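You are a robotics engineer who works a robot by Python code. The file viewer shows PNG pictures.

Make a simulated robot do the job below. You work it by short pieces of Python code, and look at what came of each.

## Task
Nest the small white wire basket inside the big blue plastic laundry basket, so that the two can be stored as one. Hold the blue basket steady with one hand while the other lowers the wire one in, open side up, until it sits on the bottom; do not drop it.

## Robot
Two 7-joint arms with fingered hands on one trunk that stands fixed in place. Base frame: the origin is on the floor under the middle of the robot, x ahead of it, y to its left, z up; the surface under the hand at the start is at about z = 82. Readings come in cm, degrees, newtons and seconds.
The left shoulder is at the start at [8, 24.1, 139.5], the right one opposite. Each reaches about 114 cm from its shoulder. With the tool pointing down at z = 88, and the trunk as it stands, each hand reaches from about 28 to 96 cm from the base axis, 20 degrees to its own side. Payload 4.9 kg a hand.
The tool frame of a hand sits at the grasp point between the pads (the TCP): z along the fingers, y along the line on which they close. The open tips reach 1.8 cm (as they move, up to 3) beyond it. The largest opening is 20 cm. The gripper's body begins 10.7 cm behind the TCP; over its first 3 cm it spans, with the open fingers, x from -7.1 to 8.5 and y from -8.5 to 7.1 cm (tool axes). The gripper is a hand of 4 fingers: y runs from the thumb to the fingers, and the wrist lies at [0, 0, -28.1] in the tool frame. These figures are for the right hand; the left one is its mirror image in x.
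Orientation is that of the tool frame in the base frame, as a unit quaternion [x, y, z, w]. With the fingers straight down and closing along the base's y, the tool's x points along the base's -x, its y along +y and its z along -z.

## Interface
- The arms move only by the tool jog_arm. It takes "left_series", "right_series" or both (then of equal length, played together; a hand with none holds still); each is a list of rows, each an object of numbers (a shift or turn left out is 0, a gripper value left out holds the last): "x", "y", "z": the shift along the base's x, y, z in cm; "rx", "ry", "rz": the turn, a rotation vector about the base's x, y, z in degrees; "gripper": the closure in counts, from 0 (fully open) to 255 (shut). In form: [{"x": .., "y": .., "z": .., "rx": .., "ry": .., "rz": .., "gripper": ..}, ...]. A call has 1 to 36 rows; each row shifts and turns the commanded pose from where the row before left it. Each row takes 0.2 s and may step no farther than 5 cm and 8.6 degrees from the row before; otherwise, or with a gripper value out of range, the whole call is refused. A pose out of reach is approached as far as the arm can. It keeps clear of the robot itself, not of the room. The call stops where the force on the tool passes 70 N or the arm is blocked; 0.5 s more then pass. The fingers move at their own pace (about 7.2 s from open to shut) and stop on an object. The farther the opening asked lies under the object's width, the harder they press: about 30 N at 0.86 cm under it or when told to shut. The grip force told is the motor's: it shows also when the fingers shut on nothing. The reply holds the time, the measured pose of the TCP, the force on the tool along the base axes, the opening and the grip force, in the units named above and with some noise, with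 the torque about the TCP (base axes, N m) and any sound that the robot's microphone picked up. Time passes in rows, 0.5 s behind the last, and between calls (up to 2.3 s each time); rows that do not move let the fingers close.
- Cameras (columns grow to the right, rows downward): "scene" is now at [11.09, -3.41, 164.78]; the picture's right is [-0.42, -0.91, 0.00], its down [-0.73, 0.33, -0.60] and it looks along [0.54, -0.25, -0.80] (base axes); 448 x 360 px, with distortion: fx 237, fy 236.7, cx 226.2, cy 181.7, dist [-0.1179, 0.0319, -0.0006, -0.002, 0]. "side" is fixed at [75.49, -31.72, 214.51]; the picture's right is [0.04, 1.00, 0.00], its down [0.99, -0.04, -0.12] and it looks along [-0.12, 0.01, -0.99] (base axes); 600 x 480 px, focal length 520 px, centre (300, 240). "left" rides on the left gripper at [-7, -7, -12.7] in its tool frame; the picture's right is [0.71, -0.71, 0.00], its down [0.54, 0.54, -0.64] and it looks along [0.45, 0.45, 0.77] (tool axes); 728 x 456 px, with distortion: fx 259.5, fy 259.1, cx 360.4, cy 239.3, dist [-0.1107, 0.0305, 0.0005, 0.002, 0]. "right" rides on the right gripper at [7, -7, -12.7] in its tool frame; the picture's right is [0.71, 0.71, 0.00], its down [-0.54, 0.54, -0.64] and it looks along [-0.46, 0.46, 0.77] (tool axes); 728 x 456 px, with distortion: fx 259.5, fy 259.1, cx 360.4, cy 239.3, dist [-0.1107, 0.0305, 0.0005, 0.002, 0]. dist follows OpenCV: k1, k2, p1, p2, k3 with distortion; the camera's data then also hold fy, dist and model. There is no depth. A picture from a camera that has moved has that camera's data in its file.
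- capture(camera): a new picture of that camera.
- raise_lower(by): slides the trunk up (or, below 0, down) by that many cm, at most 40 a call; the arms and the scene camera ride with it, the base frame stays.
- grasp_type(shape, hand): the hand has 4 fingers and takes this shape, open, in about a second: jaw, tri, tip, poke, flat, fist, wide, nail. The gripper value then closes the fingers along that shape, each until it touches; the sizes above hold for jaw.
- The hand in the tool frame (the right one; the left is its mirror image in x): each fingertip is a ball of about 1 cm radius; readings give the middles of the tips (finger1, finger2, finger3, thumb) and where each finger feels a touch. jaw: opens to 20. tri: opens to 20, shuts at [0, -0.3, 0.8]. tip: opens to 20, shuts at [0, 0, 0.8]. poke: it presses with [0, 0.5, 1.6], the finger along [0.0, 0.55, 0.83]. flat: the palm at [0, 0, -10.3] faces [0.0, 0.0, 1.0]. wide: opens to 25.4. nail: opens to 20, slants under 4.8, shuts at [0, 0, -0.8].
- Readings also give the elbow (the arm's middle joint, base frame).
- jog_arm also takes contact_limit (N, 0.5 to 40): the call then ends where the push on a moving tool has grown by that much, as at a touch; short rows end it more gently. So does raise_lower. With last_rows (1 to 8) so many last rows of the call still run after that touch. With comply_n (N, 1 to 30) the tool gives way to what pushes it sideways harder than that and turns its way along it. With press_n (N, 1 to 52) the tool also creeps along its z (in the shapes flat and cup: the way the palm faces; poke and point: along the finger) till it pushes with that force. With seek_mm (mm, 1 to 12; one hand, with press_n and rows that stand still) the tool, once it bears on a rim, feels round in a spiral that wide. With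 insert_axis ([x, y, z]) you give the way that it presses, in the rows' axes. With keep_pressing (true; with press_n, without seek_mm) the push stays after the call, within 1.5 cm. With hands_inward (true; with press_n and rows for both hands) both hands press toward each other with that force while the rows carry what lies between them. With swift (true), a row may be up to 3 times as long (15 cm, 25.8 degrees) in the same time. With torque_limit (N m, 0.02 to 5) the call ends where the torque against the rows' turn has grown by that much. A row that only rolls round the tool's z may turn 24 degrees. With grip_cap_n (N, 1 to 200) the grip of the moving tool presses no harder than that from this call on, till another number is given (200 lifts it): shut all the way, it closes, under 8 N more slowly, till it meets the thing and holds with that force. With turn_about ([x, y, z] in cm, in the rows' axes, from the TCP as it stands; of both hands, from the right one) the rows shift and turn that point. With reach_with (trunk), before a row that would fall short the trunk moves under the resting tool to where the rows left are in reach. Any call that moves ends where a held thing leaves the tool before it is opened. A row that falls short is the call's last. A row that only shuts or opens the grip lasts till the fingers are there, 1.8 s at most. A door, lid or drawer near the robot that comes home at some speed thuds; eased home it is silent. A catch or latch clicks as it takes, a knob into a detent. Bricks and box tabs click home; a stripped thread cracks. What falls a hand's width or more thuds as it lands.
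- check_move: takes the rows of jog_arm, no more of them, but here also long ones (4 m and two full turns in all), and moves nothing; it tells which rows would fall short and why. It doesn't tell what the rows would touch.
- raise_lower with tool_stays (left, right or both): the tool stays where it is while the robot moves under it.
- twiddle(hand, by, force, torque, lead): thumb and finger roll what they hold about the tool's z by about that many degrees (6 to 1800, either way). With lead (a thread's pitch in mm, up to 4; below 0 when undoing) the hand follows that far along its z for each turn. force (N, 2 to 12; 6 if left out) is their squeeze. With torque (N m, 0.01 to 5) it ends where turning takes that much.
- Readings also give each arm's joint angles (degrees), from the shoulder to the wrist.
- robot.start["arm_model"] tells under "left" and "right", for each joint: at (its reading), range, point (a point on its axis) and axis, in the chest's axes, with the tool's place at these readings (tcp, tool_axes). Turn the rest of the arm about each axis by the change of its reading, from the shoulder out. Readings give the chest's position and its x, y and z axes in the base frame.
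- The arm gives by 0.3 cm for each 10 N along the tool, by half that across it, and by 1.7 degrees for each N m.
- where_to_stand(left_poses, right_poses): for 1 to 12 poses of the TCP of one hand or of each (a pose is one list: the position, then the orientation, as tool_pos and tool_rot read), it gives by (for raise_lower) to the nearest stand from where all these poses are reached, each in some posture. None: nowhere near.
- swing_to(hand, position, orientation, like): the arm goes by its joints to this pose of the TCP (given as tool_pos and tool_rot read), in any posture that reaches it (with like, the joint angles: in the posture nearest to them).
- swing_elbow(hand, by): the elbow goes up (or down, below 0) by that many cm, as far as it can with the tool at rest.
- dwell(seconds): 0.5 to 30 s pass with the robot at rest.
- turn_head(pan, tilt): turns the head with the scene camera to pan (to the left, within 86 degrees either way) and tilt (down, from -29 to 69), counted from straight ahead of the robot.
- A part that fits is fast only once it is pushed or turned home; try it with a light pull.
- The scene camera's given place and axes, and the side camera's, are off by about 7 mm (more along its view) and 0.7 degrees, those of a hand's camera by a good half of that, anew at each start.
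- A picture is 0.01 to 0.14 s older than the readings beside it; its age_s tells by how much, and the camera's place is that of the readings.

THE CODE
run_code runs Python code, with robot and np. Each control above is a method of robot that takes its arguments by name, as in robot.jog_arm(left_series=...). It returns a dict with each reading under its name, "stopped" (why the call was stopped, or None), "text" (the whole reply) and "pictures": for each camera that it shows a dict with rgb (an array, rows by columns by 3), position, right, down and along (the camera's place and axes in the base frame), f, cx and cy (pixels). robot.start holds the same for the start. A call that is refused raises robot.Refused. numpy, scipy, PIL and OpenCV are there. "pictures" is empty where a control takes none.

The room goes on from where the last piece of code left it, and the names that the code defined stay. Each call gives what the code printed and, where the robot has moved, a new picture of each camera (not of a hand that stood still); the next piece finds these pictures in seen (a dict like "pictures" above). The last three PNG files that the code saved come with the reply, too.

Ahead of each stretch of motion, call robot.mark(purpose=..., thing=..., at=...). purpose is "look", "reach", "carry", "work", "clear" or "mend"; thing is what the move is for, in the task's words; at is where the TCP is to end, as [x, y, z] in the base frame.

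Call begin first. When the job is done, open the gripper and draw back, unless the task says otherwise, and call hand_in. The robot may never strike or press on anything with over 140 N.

Request:
begin()

```text
The code runs in /workdir/runs/start0.
clock: 0.0
left_tool_pos: [67.82, 0.11, 139.69]
left_tool_rot: [0.001, 1.0, -0.001, 0.0]
left_force: [0.6, -0.7, -0.1]
left_ft_torque: [0.03, 0.0, -0.01]
left_grip_width: 19.99
left_finger_force: 0.1
left_shape: jaw
left_fingertips: [[-10.97, 0.01, 0.81], [-0.02, 11.04, 0.85], [11.0, -0.03, 0.82], [-0.04, -10.97, 0.79]]
left_joint angles: [22.1, 115.1, -81.6, 83.6, -65.8, 100.1, -24.5]
left_elbow: [46.89, 35.26, 158.93]
right_tool_pos: [61.76, -52.97, 136.8]
right_tool_rot: [0.0, 1.0, 0.0, 0.0]
right_force: [0.2, 0.3, -1.0]
right_ft_torque: [-0.01, -0.01, 0.03]
right_grip_width: 20.01
right_finger_force: 0.1
right_shape: jaw
right_fingertips: [[10.94, -0.04, 0.82], [0.01, 10.82, 0.79], [-10.92, -0.03, 0.77], [0.04, -10.97, 0.77]]
right_joint angles: [-18.0, 106.8, 74.0, 92.6, 72.2, 104.5, 10.8]
right_elbow: [49.69, -14.59, 153.14]
trunk travel left (down, up): [-41.3, 42.7]
chest position: [0.75, -0.01, 139.53]
chest axes: [[1.0, 0.0, -0.0054], [0.0, 1.0, 0.0005], [0.0054, -0.0005, 1.0]]
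head pan, tilt: [-24.8, 52.8]
at 0 s; pictures: scene, right, left, side
```

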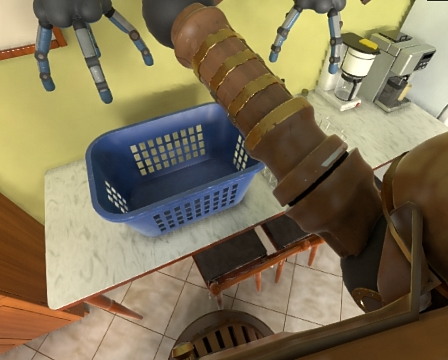

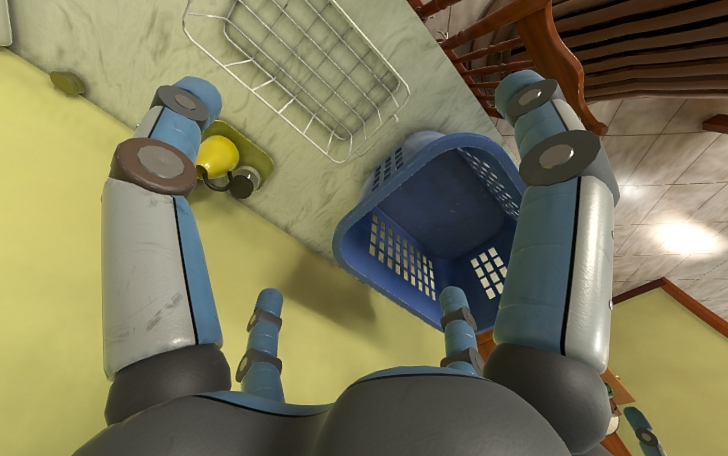

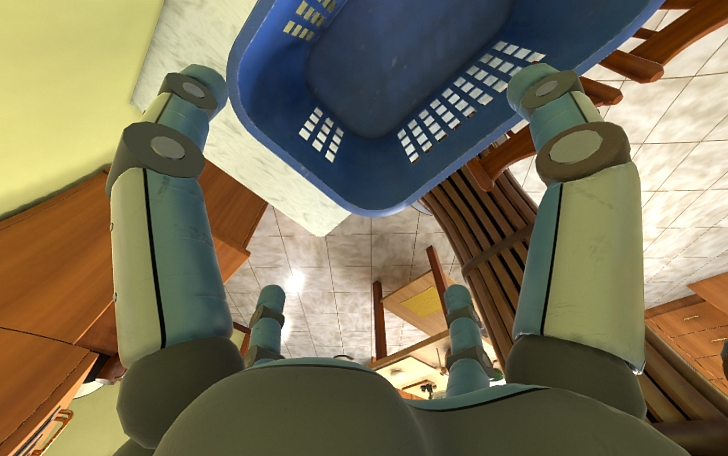

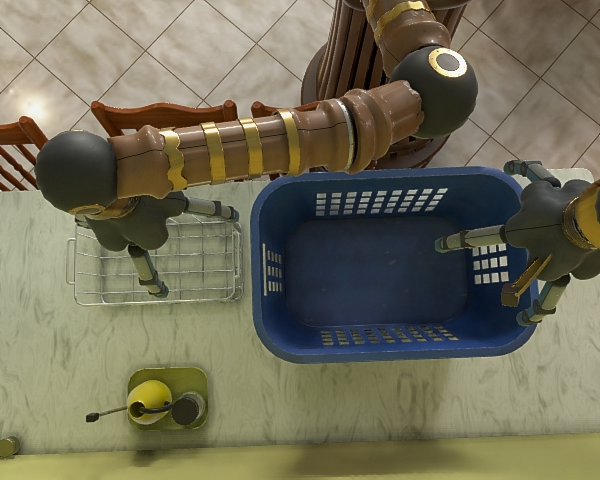

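```python
from PIL import Image
import cv2
S=robot.start
print(S.keys())
for k,p in S['pictures'].items():
    print(k,{a:(b if a!='rgb' else b.shape) for a,b in p.items()})
print(S['arm_model'])
def up(p,box,s,name):
    im=Image.fromarray(p['rgb']).crop(box); im=im.resize((im.width*s,im.height*s),Image.LANCZOS); im.save(name)
P0=S['pictures']
up(P0['side'],(40,180,280,340),5,'a.png')
up(P0['right'],(160,0,440,200),4,'b.png')
up(P0['side'],(230,140,600,380),3,'c.png')
```

```text
dict_keys(['stopped', 'text', 'clock', 'left_tool_pos', 'left_tool_rot', 'left_force', 'left_ft_torque', 'left_grip_width', 'left_finger_force', 'left_shape', 'left_fingertips', 'left_joint angles', 'left_elbow', 'right_tool_pos', 'right_tool_rot', 'right_force', 'right_ft_torque', 'right_grip_width', 'right_finger_force', 'right_shape', 'right_fingertips', 'right_joint angles', 'right_elbow', 'trunk travel left (down, up)', 'chest position', 'chest axes', 'head pan, tilt', 'pictures', 'arm_model'])
scene {'position': array([ 11.09,  -3.41, 164.78]), 'right': array([-0.419 , -0.908 ,  0.0018]), 'down': array([-0.7264,  0.334 , -0.6007]), 'along': array([ 0.5448, -0.253 , -0.7995]), 'f': 237.0, 'cx': 226.2, 'cy': 181.7, 'fy': 236.7, 'dist': array([-0.1179,  0.0319, -0.0006, -0.002 ,  0.    ]), 'model': 'radial', 'age_s': 0.026, 'rgb': (360, 448, 3)}
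right {'position': array([ 54.79, -59.95, 149.38]), 'right': array([-0.7081,  0.7061, -0.0009]), 'down': array([0.5407, 0.543 , 0.6425]), 'along': array([ 0.4542,  0.4544, -0.7662]), 'f': 259.5, 'cx': 360.4, 'cy': 239.3, 'fy': 259.1, 'dist': array([-0.1107,  0.0305,  0.0005,  0.002 ,  0.    ]), 'model': 'radial', 'age_s': 0.015, 'rgb': (456, 728, 3)}
left {'position': array([ 74.88,  -6.85, 152.3 ]), 'right': array([-7.070e-01, -7.072e-01,  6.000e-04]), 'down': array([-0.5408,  0.5413,  0.6439]), 'along': array([-0.4556,  0.4549, -0.7652]), 'f': 259.5, 'cx': 360.4, 'cy': 239.3, 'fy': 259.1, 'dist': array([-0.1107,  0.0305,  0.0005,  0.002 ,  0.    ]), 'model': 'radial', 'age_s': 0.037, 'rgb': (456, 728, 3)}
side {'position': array([ 75.49, -31.72, 214.51]), 'right': array([0.0422, 0.9991, 0.    ]), 'down': array([ 0.9918, -0.0419, -0.121 ]), 'along': array([-0.1208,  0.0051, -0.9927]), 'f': 519.7, 'cx': 300.0, 'cy': 240.0, 'age_s': 0.04, 'rgb': (480, 600, 3)}
{'left': {'at': [22.06, 115.09, -81.62, 83.6, -65.84, 100.11, -24.47], 'range': [[-107.0, 107.0], [-66.0, 124.0], [-147.0, 147.0], [2.0, 147.0], [-164.0, 164.0], [-115.0, 115.0], [-172.0, 172.0]], 'point': [[7.19, 24.17, 11.07], [7.25, 24.17, 0.04], [18.48, 28.73, 5.79], [45.98, 35.5, 19.76], [54.63, 25.49, 23.85], [65.99, 0.33, 28.93], [66.07, 0.32, 21.93]], 'axis': [[-0.0054, 0.0005, 1.0], [0.3756, -0.9268, 0.0025], [-0.837, -0.3404, -0.4284], [0.4484, 0.0221, -0.8936], [-0.4049, 0.8963, -0.1811], [0.9106, 0.4132, 0.0092], [-0.0107, 0.0013, 0.9999]], 'slides': [False, False, False, False, False, False, False], 'tcp': [66.29, 0.3, 0.86], 'tool_axes': [[-0.9999, 0.001, -0.0107], [0.0011, 1.0, -0.0012], [0.0107, -0.0013, -0.9999]]}, 'right': {'at': [-18.05, 106.78, 73.96, 92.57, 72.18, 104.52, 10.82], 'range': [[-107.0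, 107.0], [-66.0, 124.0], [-147.0, 147.0], [2.0, 147.0], [-164.0, 164.0], [-115.0, 115.0], [-172.0, 172.0]], 'point': [[7.19, -24.02, 11.1], [7.25, -24.02, 0.07], [19.44, -20.04, 4.0], [48.8, -14.63, 14.29], [54.97, -26.14, 18.9], [60.01, -52.83, 25.99], [60.07, -52.83, 18.99]], 'axis': [[0.0054, -0.0005, -1.0], [0.3098, -0.9508, 0.0022], [0.9087, 0.2968, 0.2935], [0.3544, -0.1772, -0.9181], [0.1795, -0.9507, 0.2528], [0.9821, 0.1879, 0.0096], [0.0098, -0.0003, -1.0]], 'slides': [False, False, False, False, False, False, False], 'tcp': [60.28, -52.84, -2.08], 'tool_axes': [[-1.0, -0.0001, -0.0098], [-0.0001, 1.0, -0.0003], [0.0098, -0.0003, -1.0]]}}
at 0 s; pictures: a.png, b.png, c.png
```

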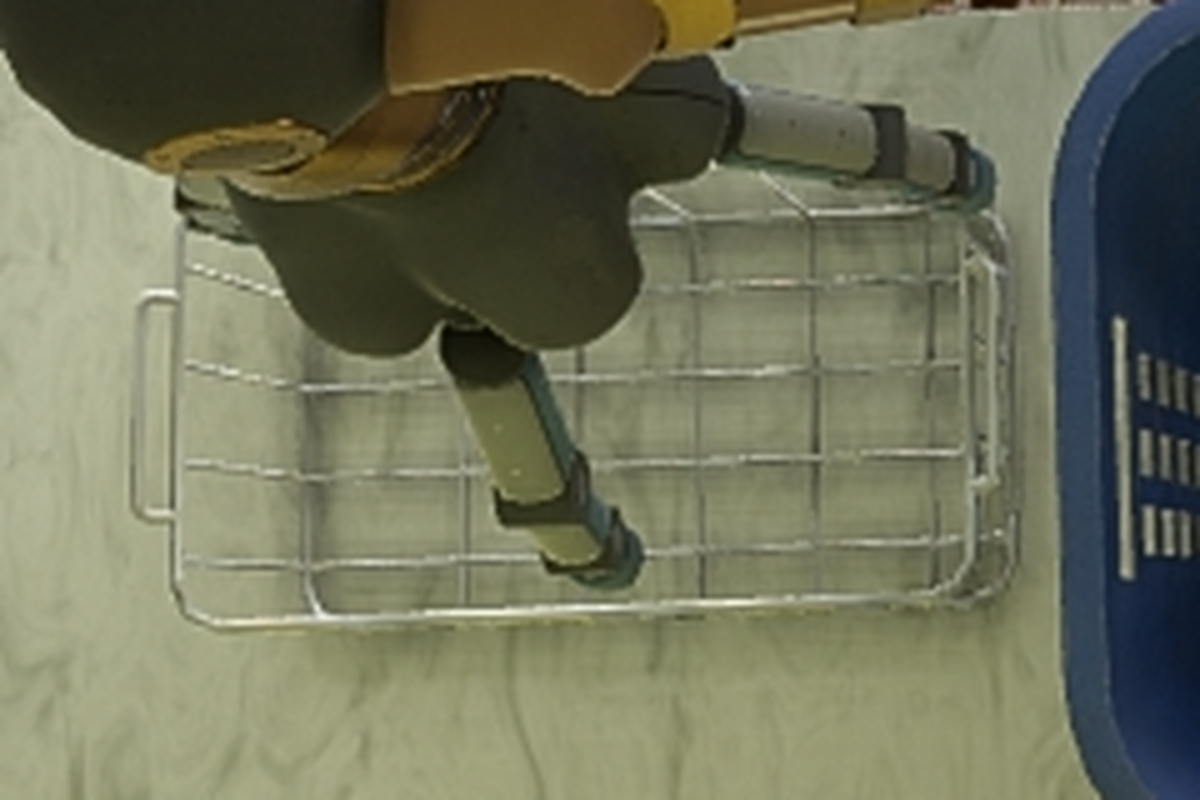

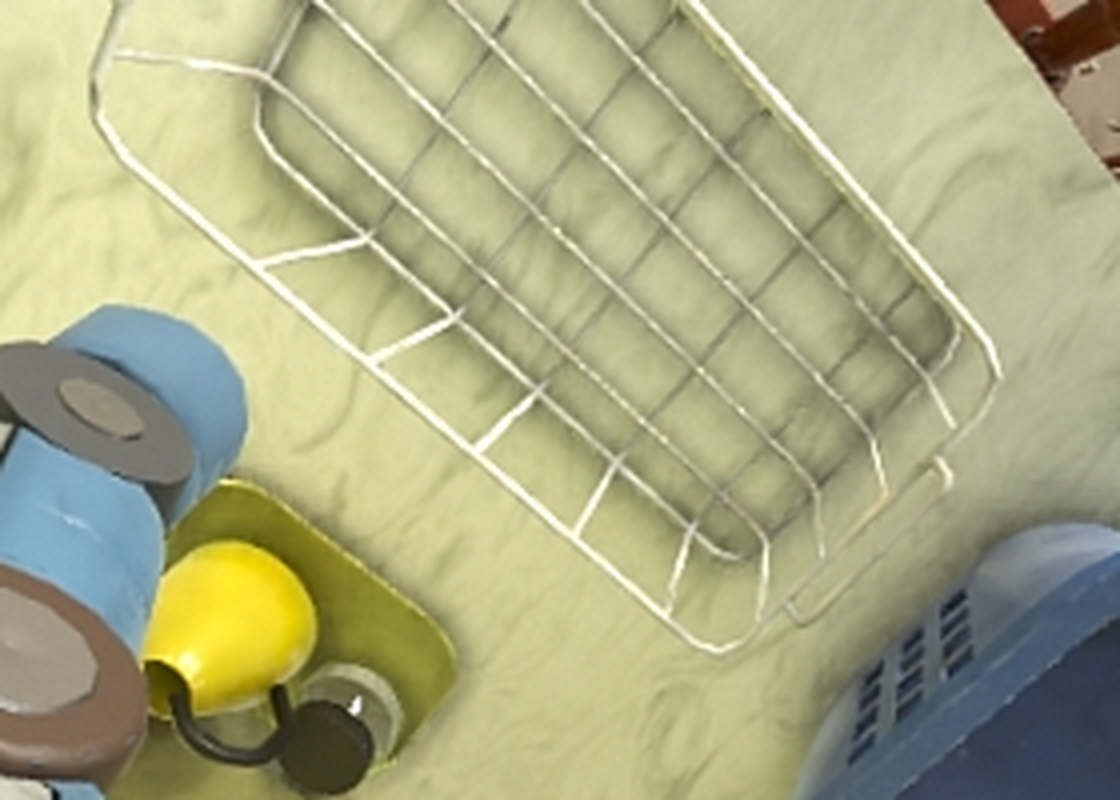

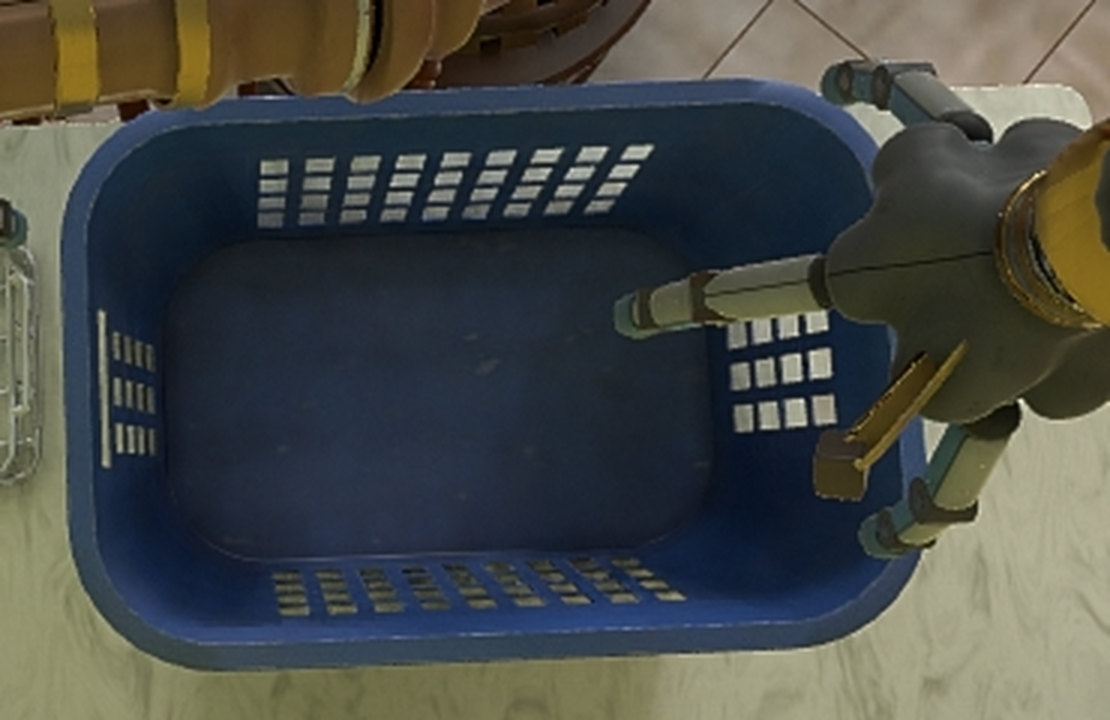

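```python
def KD(p):
    K=np.array([[p['f'],0,p['cx']],[0,p.get('fy',p['f']),p['cy']],[0,0,1.]])
    D=np.array(p.get('dist',np.zeros(5)),float)
    return K,D
def Rm(p): return np.array([p['right'],p['down'],p['along']],float)
def ray(p,uv):
    K,D=KD(p)
    n=cv2.undistortPointsIter(np.array([[uv]],float),K,D,None,None,(cv2.TERM_CRITERIA_COUNT|cv2.TERM_CRITERIA_EPS,100,1e-9))[0,0]
    d=Rm(p).T@np.array([n[0],n[1],1]); return np.array(p['position'],float),d/np.linalg.norm(d)
def onz(p,uv,z):
    o,d=ray(p,uv); return o+d*(z-o[2])/d[2]
def proj(p,X):
    K,D=KD(p); X=np.atleast_2d(np.array(X,float))
    c=(X-p['position'])@Rm(p).T
    return cv2.projectPoints(c,np.zeros(3),np.zeros(3),K,D)[0][:,0]
def tri(*obs):
    A=np.zeros((3,3));b=np.zeros(3)
    rs=[ray(p,uv) for p,uv in obs]
    for o,d in rs:
        M=np.eye(3)-np.outer(d,d);A+=M;b+=M@o
    X=np.linalg.solve(A,b)
    return X.round(2),[round(float(np.linalg.norm(np.cross(X-o,d))),2) for o,d in rs]
np.set_printoptions(precision=2,suppress=True)
sd=P0['side'];rt=P0['right'];lf=P0['left'];sc=P0['scene']
A=lambda u,v:(40+u/5-.5,180+v/5-.5)
B=lambda u,v:(160+u/4-.5,v/4-.5)
C=lambda u,v:(230+u/3-.5,140+v/3-.5)
print('far right rim corner',tri((sd,A(190,612)),(rt,B(100,125))))
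print('far left rim corner',tri((sd,A(958,582)),(rt,B(718,652))))
print('handle far',tri((sd,A(995,482)),(rt,B(803,624))))
print('handle near',tri((sd,A(995,265)),(rt,B(950,482))))
print('bottom far right',tri((sd,A(308,567)),(rt,B(265,76))))
print('rim far right wire',tri((sd,A(180,562)),(rt,B(110,52))))
print('bottom node',tri((sd,A(817,460)),(rt,B(697,372))))
print('bottom node',tri((sd,A(817,372)),(rt,B(750,303))))
up(P0['scene'],(60,80,300,260),5,'a.png')
up(P0['left'],(210,0,680,240),2,'b.png')
up(P0['right'],(320,110,540,350),4,'c.png')
```

```text
far right rim corner (array([ 73.15, -80.25, 100.67]), [0.18, 0.18])
far left rim corner (array([ 73.42, -47.24,  97.9 ]), [0.32, 0.32])
handle far (array([ 69.06, -45.36,  98.43]), [0.29, 0.29])
handle near (array([ 59.21, -45.19,  97.32]), [0.33, 0.33])
bottom far right (array([ 70.95, -80.8 ,  86.33]), [0.39, 0.39])
rim far right wire (array([ 70.93, -81.05, 100.02]), [0.24, 0.24])
bottom node (array([ 66.77, -56.22,  83.16]), [0.43, 0.43])
bottom node (array([ 62.16, -56.45,  81.38]), [0.45, 0.45])
at 0 s; pictures: a.png, b.png, c.png
```

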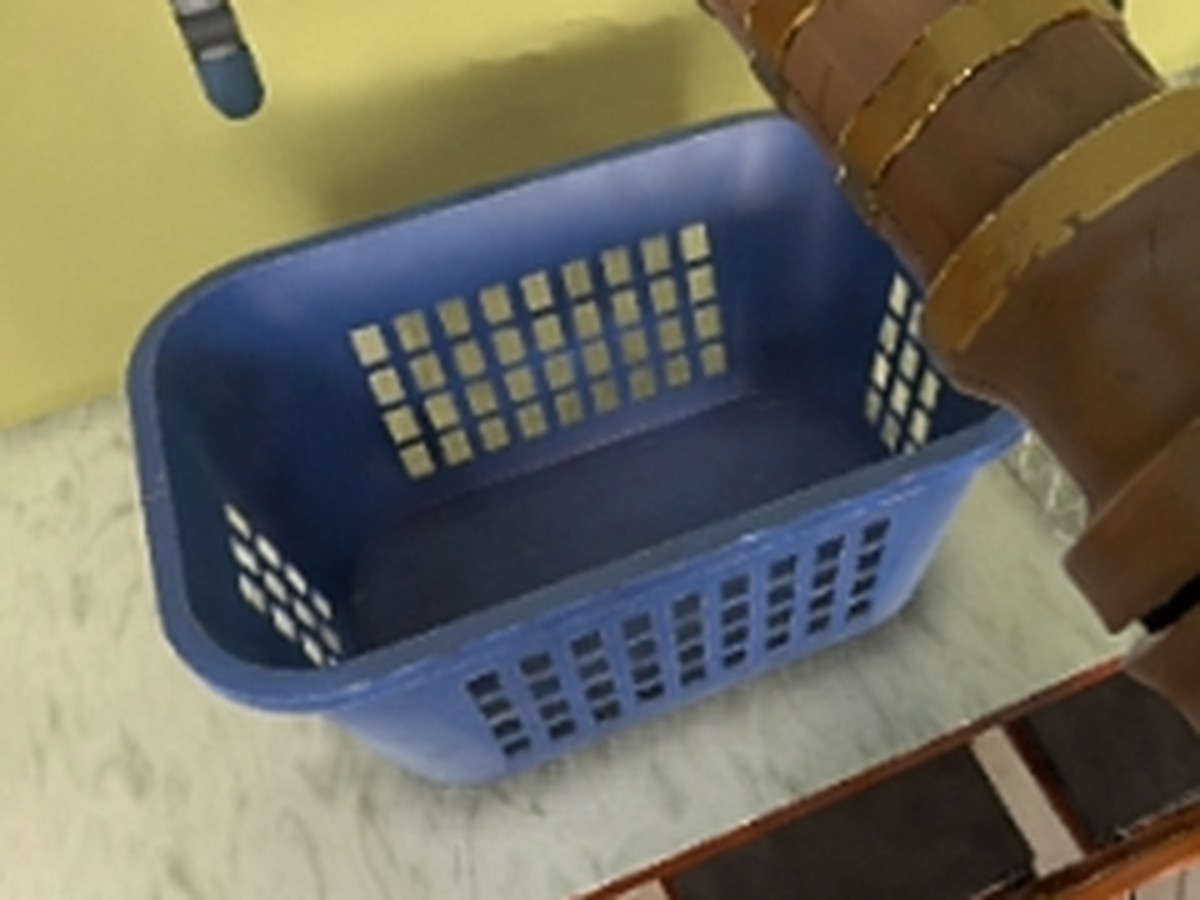

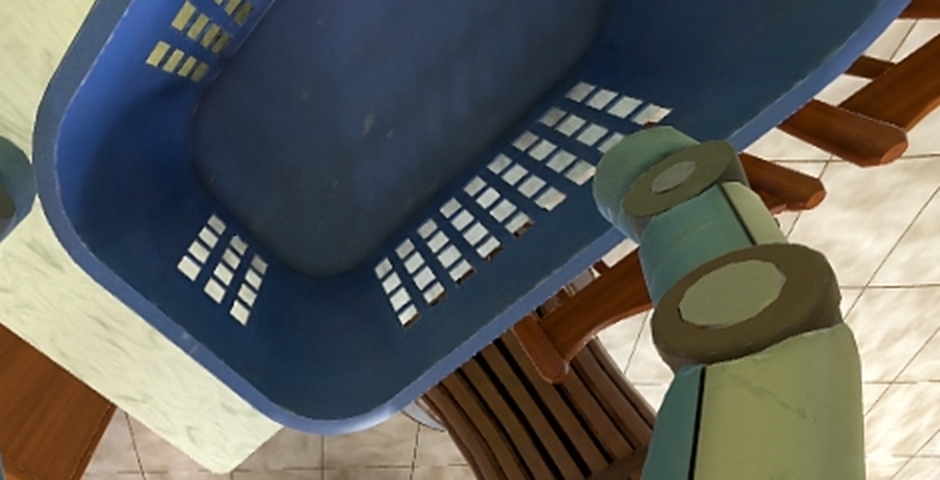

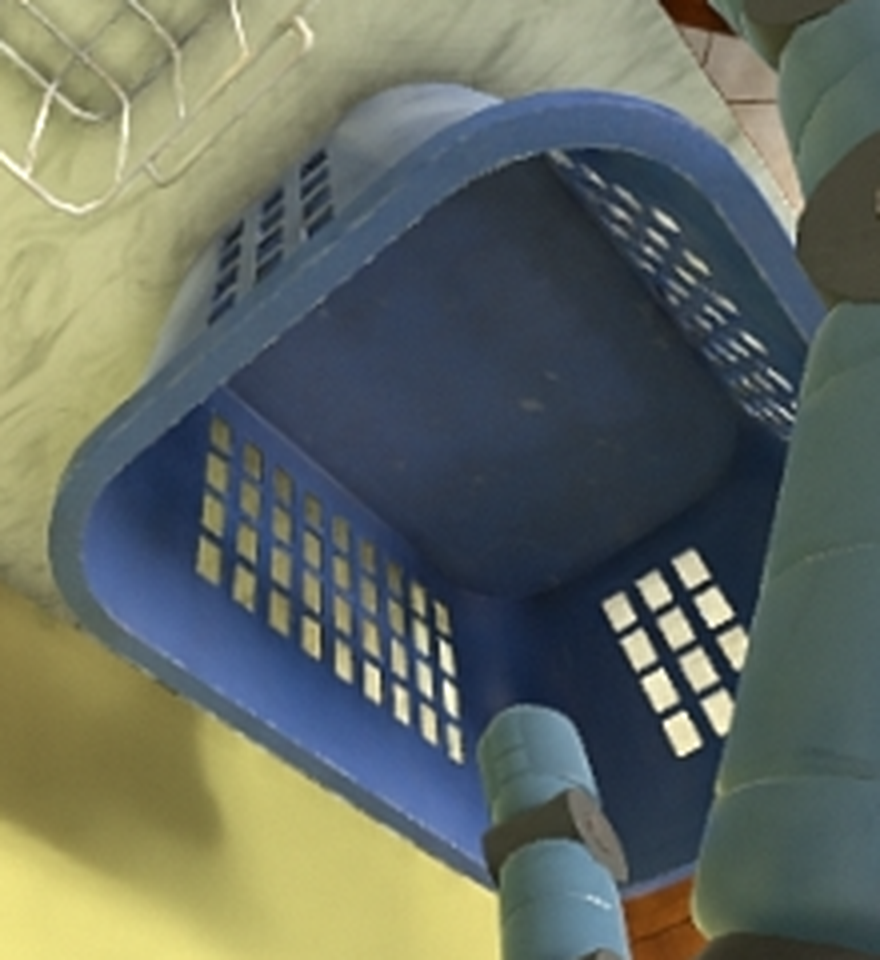

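```python
from scipy.optimize import least_squares
from scipy.spatial.transform import Rotation as Rot
Dd=lambda u,v:(60+u/5-.5,80+v/5-.5)   # scene
E=lambda u,v:(210+u/2-.5,v/2-.5)  # left
F=lambda u,v:(320+u/4-.5,110+v/4-.5) # right
inner=[(sd,C(*q)) for q in [(88,230),(92,400),(100,540),(110,160),(200,118),(500,110),(740,103),(820,125),(135,605),(210,640),(500,632),(780,620),(860,580),(895,440)]]
inner+=[(sc,Dd(*q)) for q in [(155,385),(167,490),(185,590),(230,650),(300,668),(500,598),(700,525),(900,455),(200,295),(400,222),(600,157),(760,117)]]
inner+=[(lf,E(*q)) for q in [(113,10),(58,140),(80,240),(180,325),(270,402),(330,420),(450,355),(600,250),(800,85),(880,10)]]
inner+=[(rt,F(*q)) for q in [(82,550),(120,465),(300,320),(480,175),(600,148),(700,190),(780,315),(140,630),(300,745),(470,865)]]
def sdf(P,cx,cy,a,b,r,th):
    c,s=np.cos(th),np.sin(th)
    x=(P[0]-cx)*c+(P[1]-cy)*s; y=-(P[0]-cx)*s+(P[1]-cy)*c
    q=np.array([abs(x)-a+r,abs(y)-b+r])
    return np.linalg.norm(np.maximum(q,0))+min(max(q),0)-r
def fit(obs,x0):
    f=lambda x:[sdf(onz(p,uv,x[6]),*x[:6]) for p,uv in obs]
    r=least_squares(f,x0,loss='soft_l1',f_scale=.5);return r.x,np.array(f(r.x))
xi,res=fit(inner,[68,-14,16,24,7,0,110]);print(xi,res)
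def rr(cx,cy,a,b,r,th,z,n=10):
    pts=[]
    for k,(sx,sy) in enumerate([(1,1),(-1,1),(-1,-1),(1,-1)]):
        for t in np.linspace(k*np.pi/2,(k+1)*np.pi/2,n): pts.append([sx*(a-r)+r*np.cos(t),sy*(b-r)+r*np.sin(t)])
    pts.append(pts[0]);pts=np.array(pts)
    pts=np.concatenate([np.linspace(pts[i],pts[i+1],8) for i in range(len(pts)-1)])
    c,s=np.cos(th),np.sin(th)
    return np.c_[cx+pts[:,0]*c-pts[:,1]*s,cy+pts[:,0]*s+pts[:,1]*c,np.full(len(pts),z)]
print('outer',[round(sdf(onz(sd,C(*q),xi[6]),*xi[:6]),2) for q in [(62,240),(68,500),(220,670),(500,662),(780,648),(925,450),(600,84),(740,79)]])
bot=[(sd,C(*q)) for q in [(163,400),(168,490),(250,560),(450,556),(620,549),(700,500),(712,420),(620,228),(450,232),(260,240),(180,280)]]
bot+=[(lf,E(*q)) for q in [(270,10),(192,130),(215,195),(290,265),(340,274),(450,190),(590,50)]]
bot+=[(rt,F(*q)) for q in [(240,395),(400,535),(490,597),(600,565),(730,465)]]
bot+=[(sc,Dd(*q)) for q in [(450,498),(600,445),(740,396),(350,590)]]
xb,res=fit(bot,[68,-14,13,20,7,0,83]);print(xb,res)
# holes
print(tri((sd,C(735,434)),(lf,E(214,212)),(rt,F(602,598))))
print(tri((sd,C(837,425)),(lf,E(177,266)),(rt,F(680,758)),(sc,Dd(226,505))))
print(tri((sd,C(486,367)),(lf,E(368,123)),(rt,F(530,405))))
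```

```text
[ 67.92 -12.87  17.47  27.19   8.59  -0.   109.93] [-0.53 -0.59 -0.67  0.25  0.31  0.08 -0.05 -0.05 -0.4  -0.09  0.09  0.02
 -0.48 -0.23  0.89  0.94  0.68  0.63  0.59 -0.19 -0.3  -0.22  0.56  0.05
  1.08  0.73  0.51 -0.37 -0.56 -0.9  -0.69 -0.59 -0.11  0.61 -0.29 -0.17
  0.18  0.33  0.29  0.57  0.46  0.05 -0.27 -0.63 -0.35 -0.03]
outer [np.float64(1.16), np.float64(1.19), np.float64(1.84), np.float64(2.02), np.float64(1.82), np.float64(1.71), np.float64(1.65), np.float64(1.63)]
[ 67.9  -12.89  13.55  22.67   8.61   0.    83.79] [-0.11  0.1  -0.05  0.18  0.29  0.61  0.59 -0.02 -0.16 -0.1  -0.05 -0.38
 -0.11 -0.32 -0.33 -0.08  0.5   0.16 -0.5  -0.58 -0.45 -0.32 -0.08  0.11
  0.28  0.45  1.32]
(array([72.26, 11.15, 85.56]), [0.56, 0.54, 0.42])
(array([ 72.31,  13.79, 101.18]), [0.32, 0.85, 0.39, 0.62])
(array([66.  , -8.4 , 82.69]), [0.36, 0.27, 0.11])
at 0 s; pictures: none, as the robot has not moved
```

```python
def cap(cam,n=1):
    ps=[robot.capture(camera=cam)['pictures'][cam] for _ in range(n)]
    p=dict(ps[-1]);p['rgb']=np.mean([q['rgb'] for q in ps],0).round().astype(np.uint8)
    for k in ['position','right','down','along']: p[k]=np.mean([q[k] for q in ps],0)
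    return p
sd=cap('side',4);rt=cap('right',4);sc=cap('scene',4);lf=cap('left',2)
from PIL import ImageDraw
def grid(p,box,s,name,step=10,pts=None):
    im=Image.fromarray(p['rgb']).crop(box); im=im.resize((im.width*s,im.height*s),Image.BICUBIC)
    d=ImageDraw.Draw(im)
    if pts is not None:
        for u,v in proj(p,pts):
            x=(u+.5-box[0])*s;y=(v+.5-box[1])*s
            d.ellipse([x-1.5,y-1.5,x+1.5,y+1.5],fill=(255,0,0))
    im.save(name)
def tips(r,h):
    return np.array(r[h+'_tool_pos'])+Rot.from_quat(r[h+'_tool_rot']).apply(r[h+'_fingertips'])
T=np.r_[tips(S,'left'),tips(S,'right')]
print(T)
grid(sc,(10,0,370,120),4,'a.png',pts=T)
grid(sd,(50,170,260,320),6,'b.png',pts=T)
grid(sd,(420,140,600,340),5,'c.png',pts=T)
```

```text
[[ 78.79   0.1  138.88]
 [ 67.86  11.15 138.82]
 [ 56.82   0.1  138.87]
 [ 67.84 -10.86 138.92]
 [ 50.82 -53.01 135.98]
 [ 61.75 -42.15 136.01]
 [ 72.68 -53.   136.03]
 [ 61.72 -63.94 136.03]]
at 0 s; pictures: a.png, b.png, c.png
```

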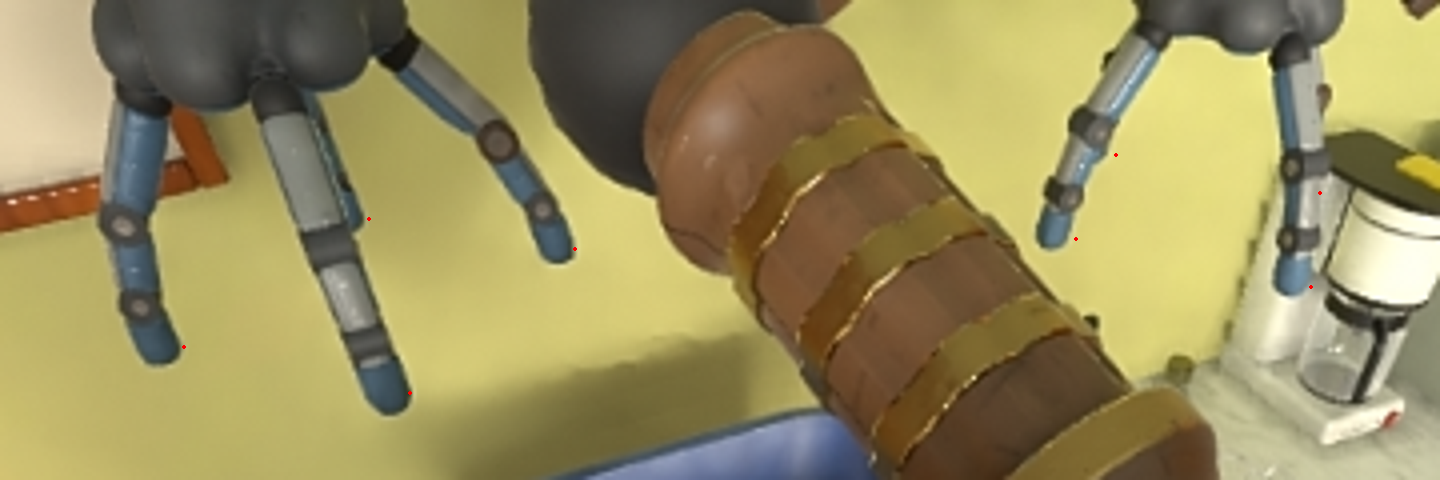

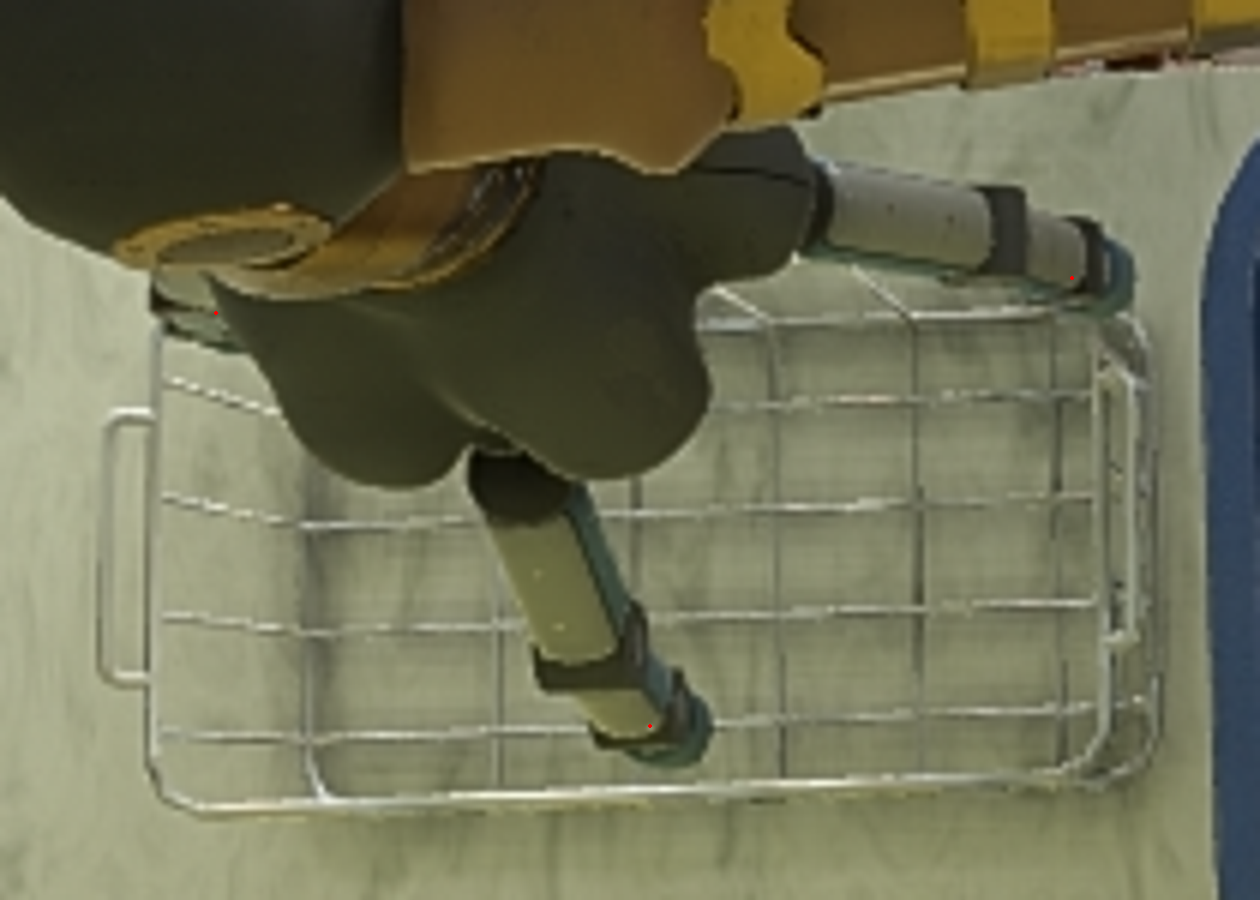

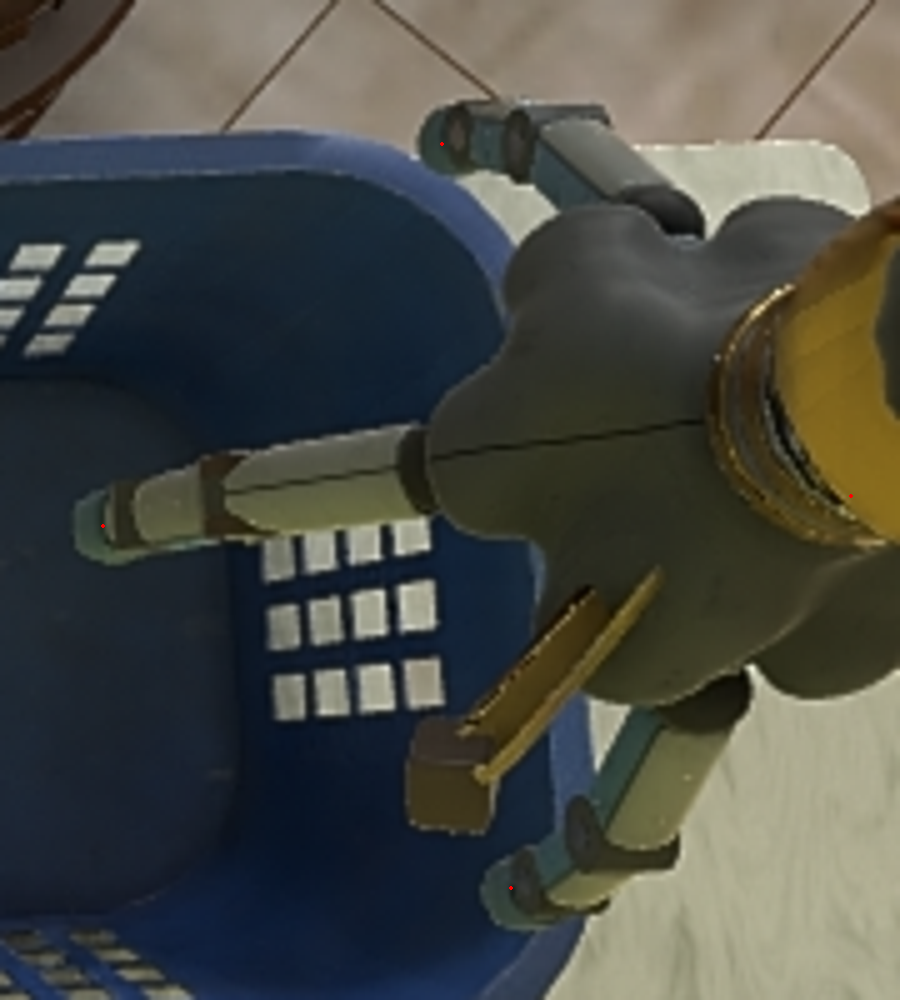

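```python
G=lambda u,v:(10+u/4-.5,v/4-.5)
H=lambda u,v:(50+u/6-.5,170+v/6-.5)
I=lambda u,v:(420+u/5-.5,140+v/5-.5)
cams={'sd':sd,'sc':sc,'rt':rt,'lf':lf}
def adj(p,c):
    q=dict(p);R=Rm(p);R2=Rot.from_rotvec(np.radians(c[:3])).as_matrix()@R
    q['right'],q['down'],q['along']=R2;q['position']=np.array(p['position'])+R.T@c[3:6];return q
known=[('sc',G(157,346),T[1]),('sc',G(387,393),T[2]),('sc',G(557,248),T[3]),('sc',G(349,217),T[0]),('sc',G(1052,236),T[5]),('sc',G(1291,280),T[4]),
('sd',H(1100,283),T[5]),('sd',H(673,730),T[6]),('sd',I(450,146),T[2]),('sd',I(105,529),T[3]),('sd',I(514,893),T[0])]
nm=lambda p:{id(P0['side']):'sd',id(P0['scene']):'sc',id(P0['right']):'rt',id(P0['left']):'lf'}[id(p)]
inn=[(nm(p),uv) for p,uv in inner];bo=[(nm(p),uv) for p,uv in bot]
wr=[('sd',H(*q)) for q in [(158,350),(154,550),(150,740),(165,793),(220,811),(500,797),(800,783),(1040,773),(1090,755),(1105,700),(1100,500),(1097,380)]]
wr+=[('rt',B(*q)) for q in [(120,10),(95,100),(130,165),(260,267),(372,362),(478,452),(578,537),(668,614),(718,652),(762,622),(885,500),(955,430),(997,370),(960,305),(830,158),(700,10)]]
wr+=[('sd',H(800,256)),('sd',H(735,259))]
ties=[[('sd',H(1132,638)),('rt',B(803,624))],[('sd',H(1133,380)),('rt',B(950,482))],[('sd',H(310,740)),('rt',B(265,76))],[('sd',H(153,735)),('rt',B(105,52))],
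[('sd',H(920,610)),('rt',B(697,372))],[('sd',H(918,505)),('rt',B(750,303))],[('sd',H(498,626)),('rt',B(440,120))],[('sd',H(783,720)),('rt',B(568,352))],[('sd',H(916,399)),('rt',B(803,237))],
[('sd',C(735,434)),('lf',E(214,212)),('rt',F(602,598))],[('sd',C(837,425)),('lf',E(177,266)),('rt',F(680,758)),('sc',Dd(226,505))],[('sd',C(486,367)),('lf',E(368,123)),('rt',F(530,405))],
[('sd',C(655,143)),('lf',E(403,327))],[('sd',C(260,160)),('lf',E(672,109))],[('sd',C(686,600)),('lf',E(146,63)),('sc',Dd(349,331)),('rt',F(464,766))],[('sd',C(279,616)),('sc',Dd(705,222)),('rt',F(196,570))]]
X0=[tri(*[(cams[c],uv) for c,uv in t])[0] for t in ties]
def res(x):
    cs={k:adj(cams[k],x[6*i:6*i+6]) for i,k in enumerate(cams)}
    r=[]
    for i,k in enumerate(cams):
        s=1 if i<2 else .55
        r+=list(x[6*i:6*i+3]/(.5*s))+list(x[6*i+3:6*i+6]/(np.array([.5,.5,.8])*s))
    for c,uv,X in known: r+=list((proj(cs[c],X)[0]-uv)/.8)
    b=x[24:31];w=x[31:38]
    r+=[sdf(onz(cs[c],uv,b[6]),*b[:6])/.25 for c,uv in inn]
    r+=[sdf(onz(cs[c],uv,w[6]),*w[:6])/.15 for c,uv in wr[:-2]]
    Xs=x[38:].reshape(-1,3)
    for t,X in zip(ties,Xs):
        for c,uv in t: r+=list((proj(cs[c],X)[0]-uv)/.7)
    for j in [4,5,6,7,8]: r.append((Xs[j,2]-Xs[4,2])/.2)
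    return np.array(r)
x0=np.r_[np.zeros(24),xi,[64,-64,9.5,17,2,0,98],np.ravel(X0)]
o=least_squares(res,x0,loss='soft_l1');x=o.x
print(x[:24].reshape(4,6));print('blue',x[24:31],np.degrees(x[29]));print('wire',x[31:38],np.degrees(x[36]));print(x[38:].reshape(-1,3));print(np.sqrt(np.mean(res(x)**2)))
cov=np.linalg.inv(o.jac.T@o.jac);print(np.sqrt(np.diag(cov))[24:38])
corr={k:x[6*i:6*i+6] for i,k in enumerate(['side','scene','right','left'])}
cs={k:adj(cams[k],x[6*i:6*i+6]) for i,k in enumerate(cams)}
blue=x[24:31].copy();wire=x[31:38].copy()
# finger joints of left thumb in plane x=67.83 (discs' faces are about 1.2 cm nearer)
def onx(p,uv,X):
    o,d=ray(p,uv); return o+d*(X-o[0])/d[0]
for q,xx in [((557,248),67.83),((542,210),66.7),((497,143),66.5),((395,48),67.83),((157,346),67.83),((140,306),66.7),((124,227),66.5),((143,95),67.83)]:
    print(onx(cs['sc'],G(*q),xx)-S['left_tool_pos'])
```

```text
[[ 0.17  0.47  0.28  0.26 -0.27 -0.7 ]
 [ 0.22 -0.65 -0.56  0.34  0.03 -0.08]
 [-0.33  0.36 -0.39  0.15  0.05 -0.24]
 [ 0.07  0.18 -0.04 -0.05  0.16 -0.16]]
blue [ 67.85 -13.15  17.65  27.17   8.57  -0.   109.45] -0.20385404096311213
wire [ 64.03 -65.19   9.97  17.97   1.92   0.01  97.48] 0.5458092470318155
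[[ 68.99 -45.95  98.73]
 [ 59.19 -45.79  98.07]
 [ 71.21 -82.69  83.38]
 [ 71.26 -82.83  97.99]
 [ 66.72 -56.93  82.46]
 [ 62.03 -57.1   82.42]
 [ 66.73 -75.06  82.48]
 [ 71.12 -62.99  82.46]
 [ 57.51 -57.23  82.42]
 [ 72.4   11.1   85.06]
 [ 72.39  13.29 101.1 ]
 [ 65.98  -8.53  82.11]
 [ 50.75   2.03  99.29]
 [ 51.19 -27.81 100.81]
 [ 84.47   1.54 101.46]
 [ 84.62 -27.74 101.51]]
0.7156648352494563
[0.17 0.16 0.1  0.13 0.33 0.01 0.28 0.23 0.25 0.08 0.11 0.23 0.01 0.42]
[  0.01 -11.15  -0.89]
[ -1.12 -10.68   1.91]
[-1.32 -9.2   5.89]
[ 0.01 -5.73 10.65]
[ 0.01 11.12 -0.73]
[-1.12 10.51  1.98]
[-1.32  9.18  5.83]
[ 0.01  5.78 10.63]
at 0 s; pictures: none, as the robot has not moved
```

```python
from scipy.interpolate import CubicSpline
print('near rim from side', [onz(cs['sd'],uv,wire[6]) for c,uv in wr[-2:]])
R0=Rot.from_quat([0,1,0,0])
cmd={h:[np.array(S[h+'_tool_pos'],float),R0] for h in ['left','right']}
RR=Rot.from_euler('z',90.5,degrees=True)*R0
RL=Rot.from_euler('x',-10,degrees=True)*Rot.from_euler('z',45,degrees=True)*R0
def ease(n):
    t=(np.arange(n)+.5)/n; v=np.minimum(1,np.minimum(t,1-t)/.25); v=np.sin(v*np.pi/2)
    return np.r_[0,np.cumsum(v)/v.sum()]
def bez(P,m=200):
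    from math import comb
    P=np.array(P,float);k=len(P)-1;t=np.linspace(0,1,m)[:,None]
    return sum(comb(k,i)*t**i*(1-t)**(k-i)*P[i] for i in range(k+1))
def mk(curve,Ra,Rb,n,grip=None):
    s=ease(n);L=np.r_[0,np.cumsum(np.linalg.norm(np.diff(curve,axis=0),axis=1))]+np.arange(len(curve))*1e-9
    P=np.c_[[np.interp(s*L[-1],L,curve[:,i]) for i in range(3)]].T
    rv=np.degrees((Rb*Ra.inv()).as_rotvec());rows=[]
    for i in range(n):
        d=P[i+1]-P[i];w=rv*(s[i+1]-s[i])
        r=dict(zip(['x','y','z','rx','ry','rz'],map(float,np.r_[d,w])))
        if grip is not None:r['gripper']=grip
        rows.append(r)
    return rows
def show(r):
    print(r['text'])
Lh=np.array([67.85,15.6,115.0]);Rh=np.array([64.0,-64.9,105.0])
Lrows=mk(bez([cmd['left'][0],Lh+[0,1,12],Lh]),R0,RL,17,grip=140)
Rrows=mk(bez([cmd['right'][0],Rh+[0,0,14],Rh]),R0,RR,17)
c=robot.check_move(left_series=Lrows+[dict(y=-1.3,z=-7.5),{},{},{},{}],right_series=Rrows+[dict(z=-8),dict(z=33),dict(x=3.8,y=49),dict(y=2.5,z=-32.5),dict(z=25)])
print(c['text'])
```

```text
near rim from side [array([ 53.86, -58.52,  97.48]), array([ 53.88, -61.02,  97.48])]
every row is in reach
left fingertips at the last pose, as now bent (base frame): [[75.4, 22.0, 105.4], [59.9, 22.0, 105.4], [59.8, 6.7, 108.1], [75.4, 6.6, 108.1]]
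right fingertips at the last pose, as now bent (base frame): [[67.7, -24.2, 121.7], [56.8, -13.4, 121.7], [67.6, -2.4, 121.7], [78.7, -13.2, 121.7]]
at 0 s; pictures: scene, side
```

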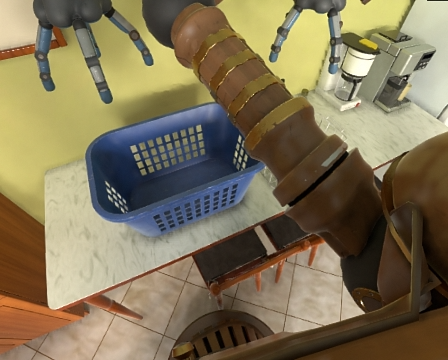

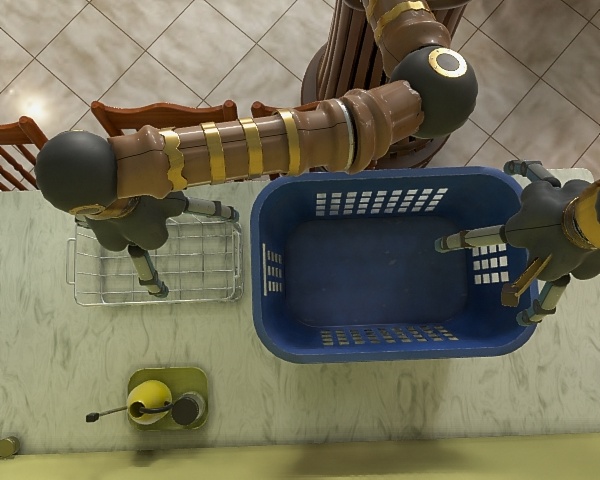

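```python
robot.mark(purpose='reach',thing='white wire basket (right hand) and rim of the blue laundry basket (left hand)',at=[64.0,-64.9,97.5])
r=robot.grasp_type(shape='wide',hand='right');print(r['right_fingertips'],r['right_grip_width'])
Rrows=mk(bez([cmd['right'][0],Rh+[0,0,14],Rh]),R0,RR,17,grip=12)
r=robot.jog_arm(left_series=Lrows,right_series=Rrows);show(r)
cmd['left']=[Lh,RL];cmd['right']=[Rh,RR]
```

```text
[[13.79, 0.05, -0.9], [-0.01, 13.7, -0.89], [-13.77, 0.0, -0.97], [0.02, -13.62, -1.13]] 25.04
clock: 5.5
left_tool_pos: [67.68, 15.66, 114.93]
left_tool_rot: [-0.38, 0.921, -0.08, -0.034]
left_force: [0.1, 0.1, 0.3]
left_ft_torque: [0.03, -0.04, 0.02]
left_grip_width: 8.98
left_finger_force: 0.0
left_shape: jaw
left_fingertips: [[-5.55, -0.02, 0.76], [-0.02, 5.48, 0.81], [5.52, -0.04, 0.82], [0.01, -5.49, 0.79]]
left_joint angles: [46.3, 99.6, -93.6, 104.6, -76.3, 75.7, 11.5]
left_elbow: [41.44, 53.17, 146.55]
right_tool_pos: [63.75, -64.7, 104.96]
right_tool_rot: [0.711, -0.703, 0.001, 0.001]
right_force: [-0.3, -0.2, 0.1]
right_ft_torque: [-0.01, 0.0, -0.01]
right_grip_width: 24.18
right_finger_force: 0.1
right_shape: wide
right_fingertips: [[13.11, 0.02, -0.57], [0.01, 13.05, -0.58], [-13.13, -0.04, -0.56], [0.0, -13.15, -0.65]]
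right_joint angles: [-4.1, 91.3, 99.1, 85.8, 88.4, 80.8, -82.1]
right_elbow: [53.15, -25.2, 139.29]
left joints allow a turn about the tool's z of: [180.0, -170.0]
right joints allow a turn about the tool's z of: [250.0, -90.0]
trunk travel left (down, up): [-41.3, 42.7]
chest position: [0.72, -0.01, 139.35]
chest axes: [[1.0, 0.0, -0.0054], [0.0, 1.0, 0.0001], [0.0054, -0.0001, 1.0]]
head pan, tilt: [-24.8, 52.8]
at 5 s; pictures: scene, right, left, side
```

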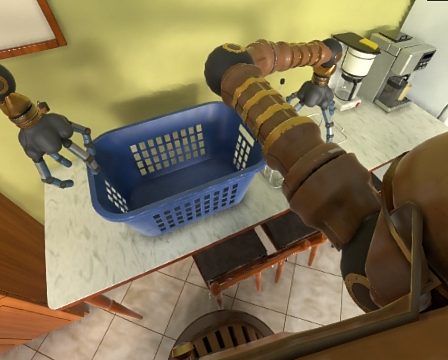

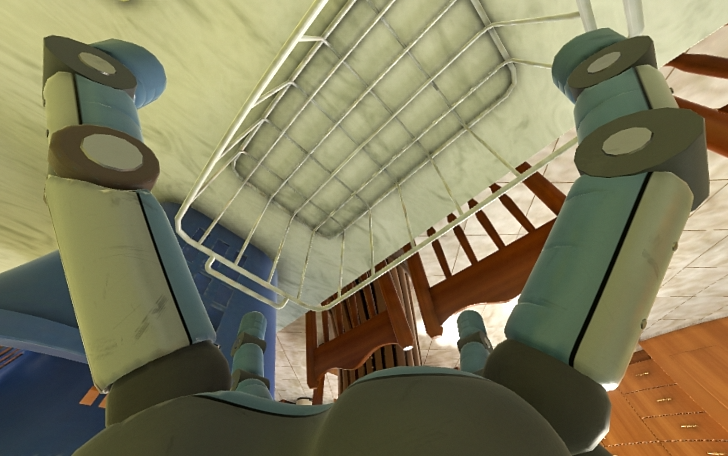

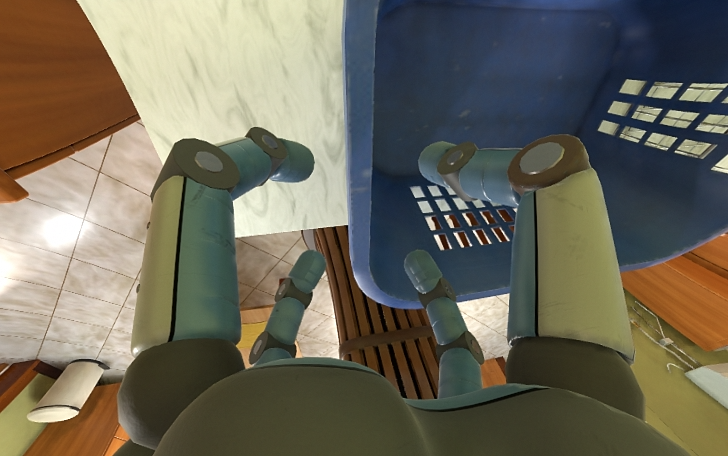

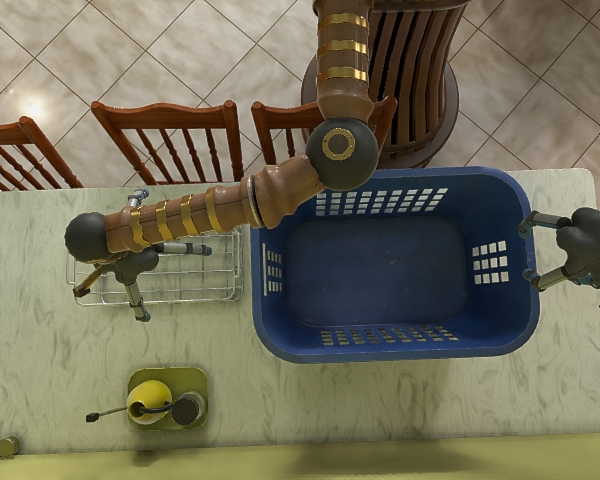

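```python
r1=r
rt1=cap('right',3);lf1=cap('left',3);sd1=cap('side',3);sc1=cap('scene',3)
W=rr(*wire,n=3)
Bi=rr(*blue,n=4);bo_=blue.copy();bo_[2:5]+=1.7;Bo=rr(*bo_,n=4)
grid(adj(rt1,corr['right']),(150,0,660,330),3,'a.png',pts=np.r_[W,tips(r1,'right')])
grid(adj(lf1,corr['left']),(200,0,728,380),3,'b.png',pts=np.r_[Bi,Bo,tips(r1,'left')])
grid(adj(sd1,corr['side']),(50,170,260,330),6,'c.png',pts=np.r_[W,tips(r1,'right')])
```

```text
at 5 s; pictures: a.png, b.png, c.png
```

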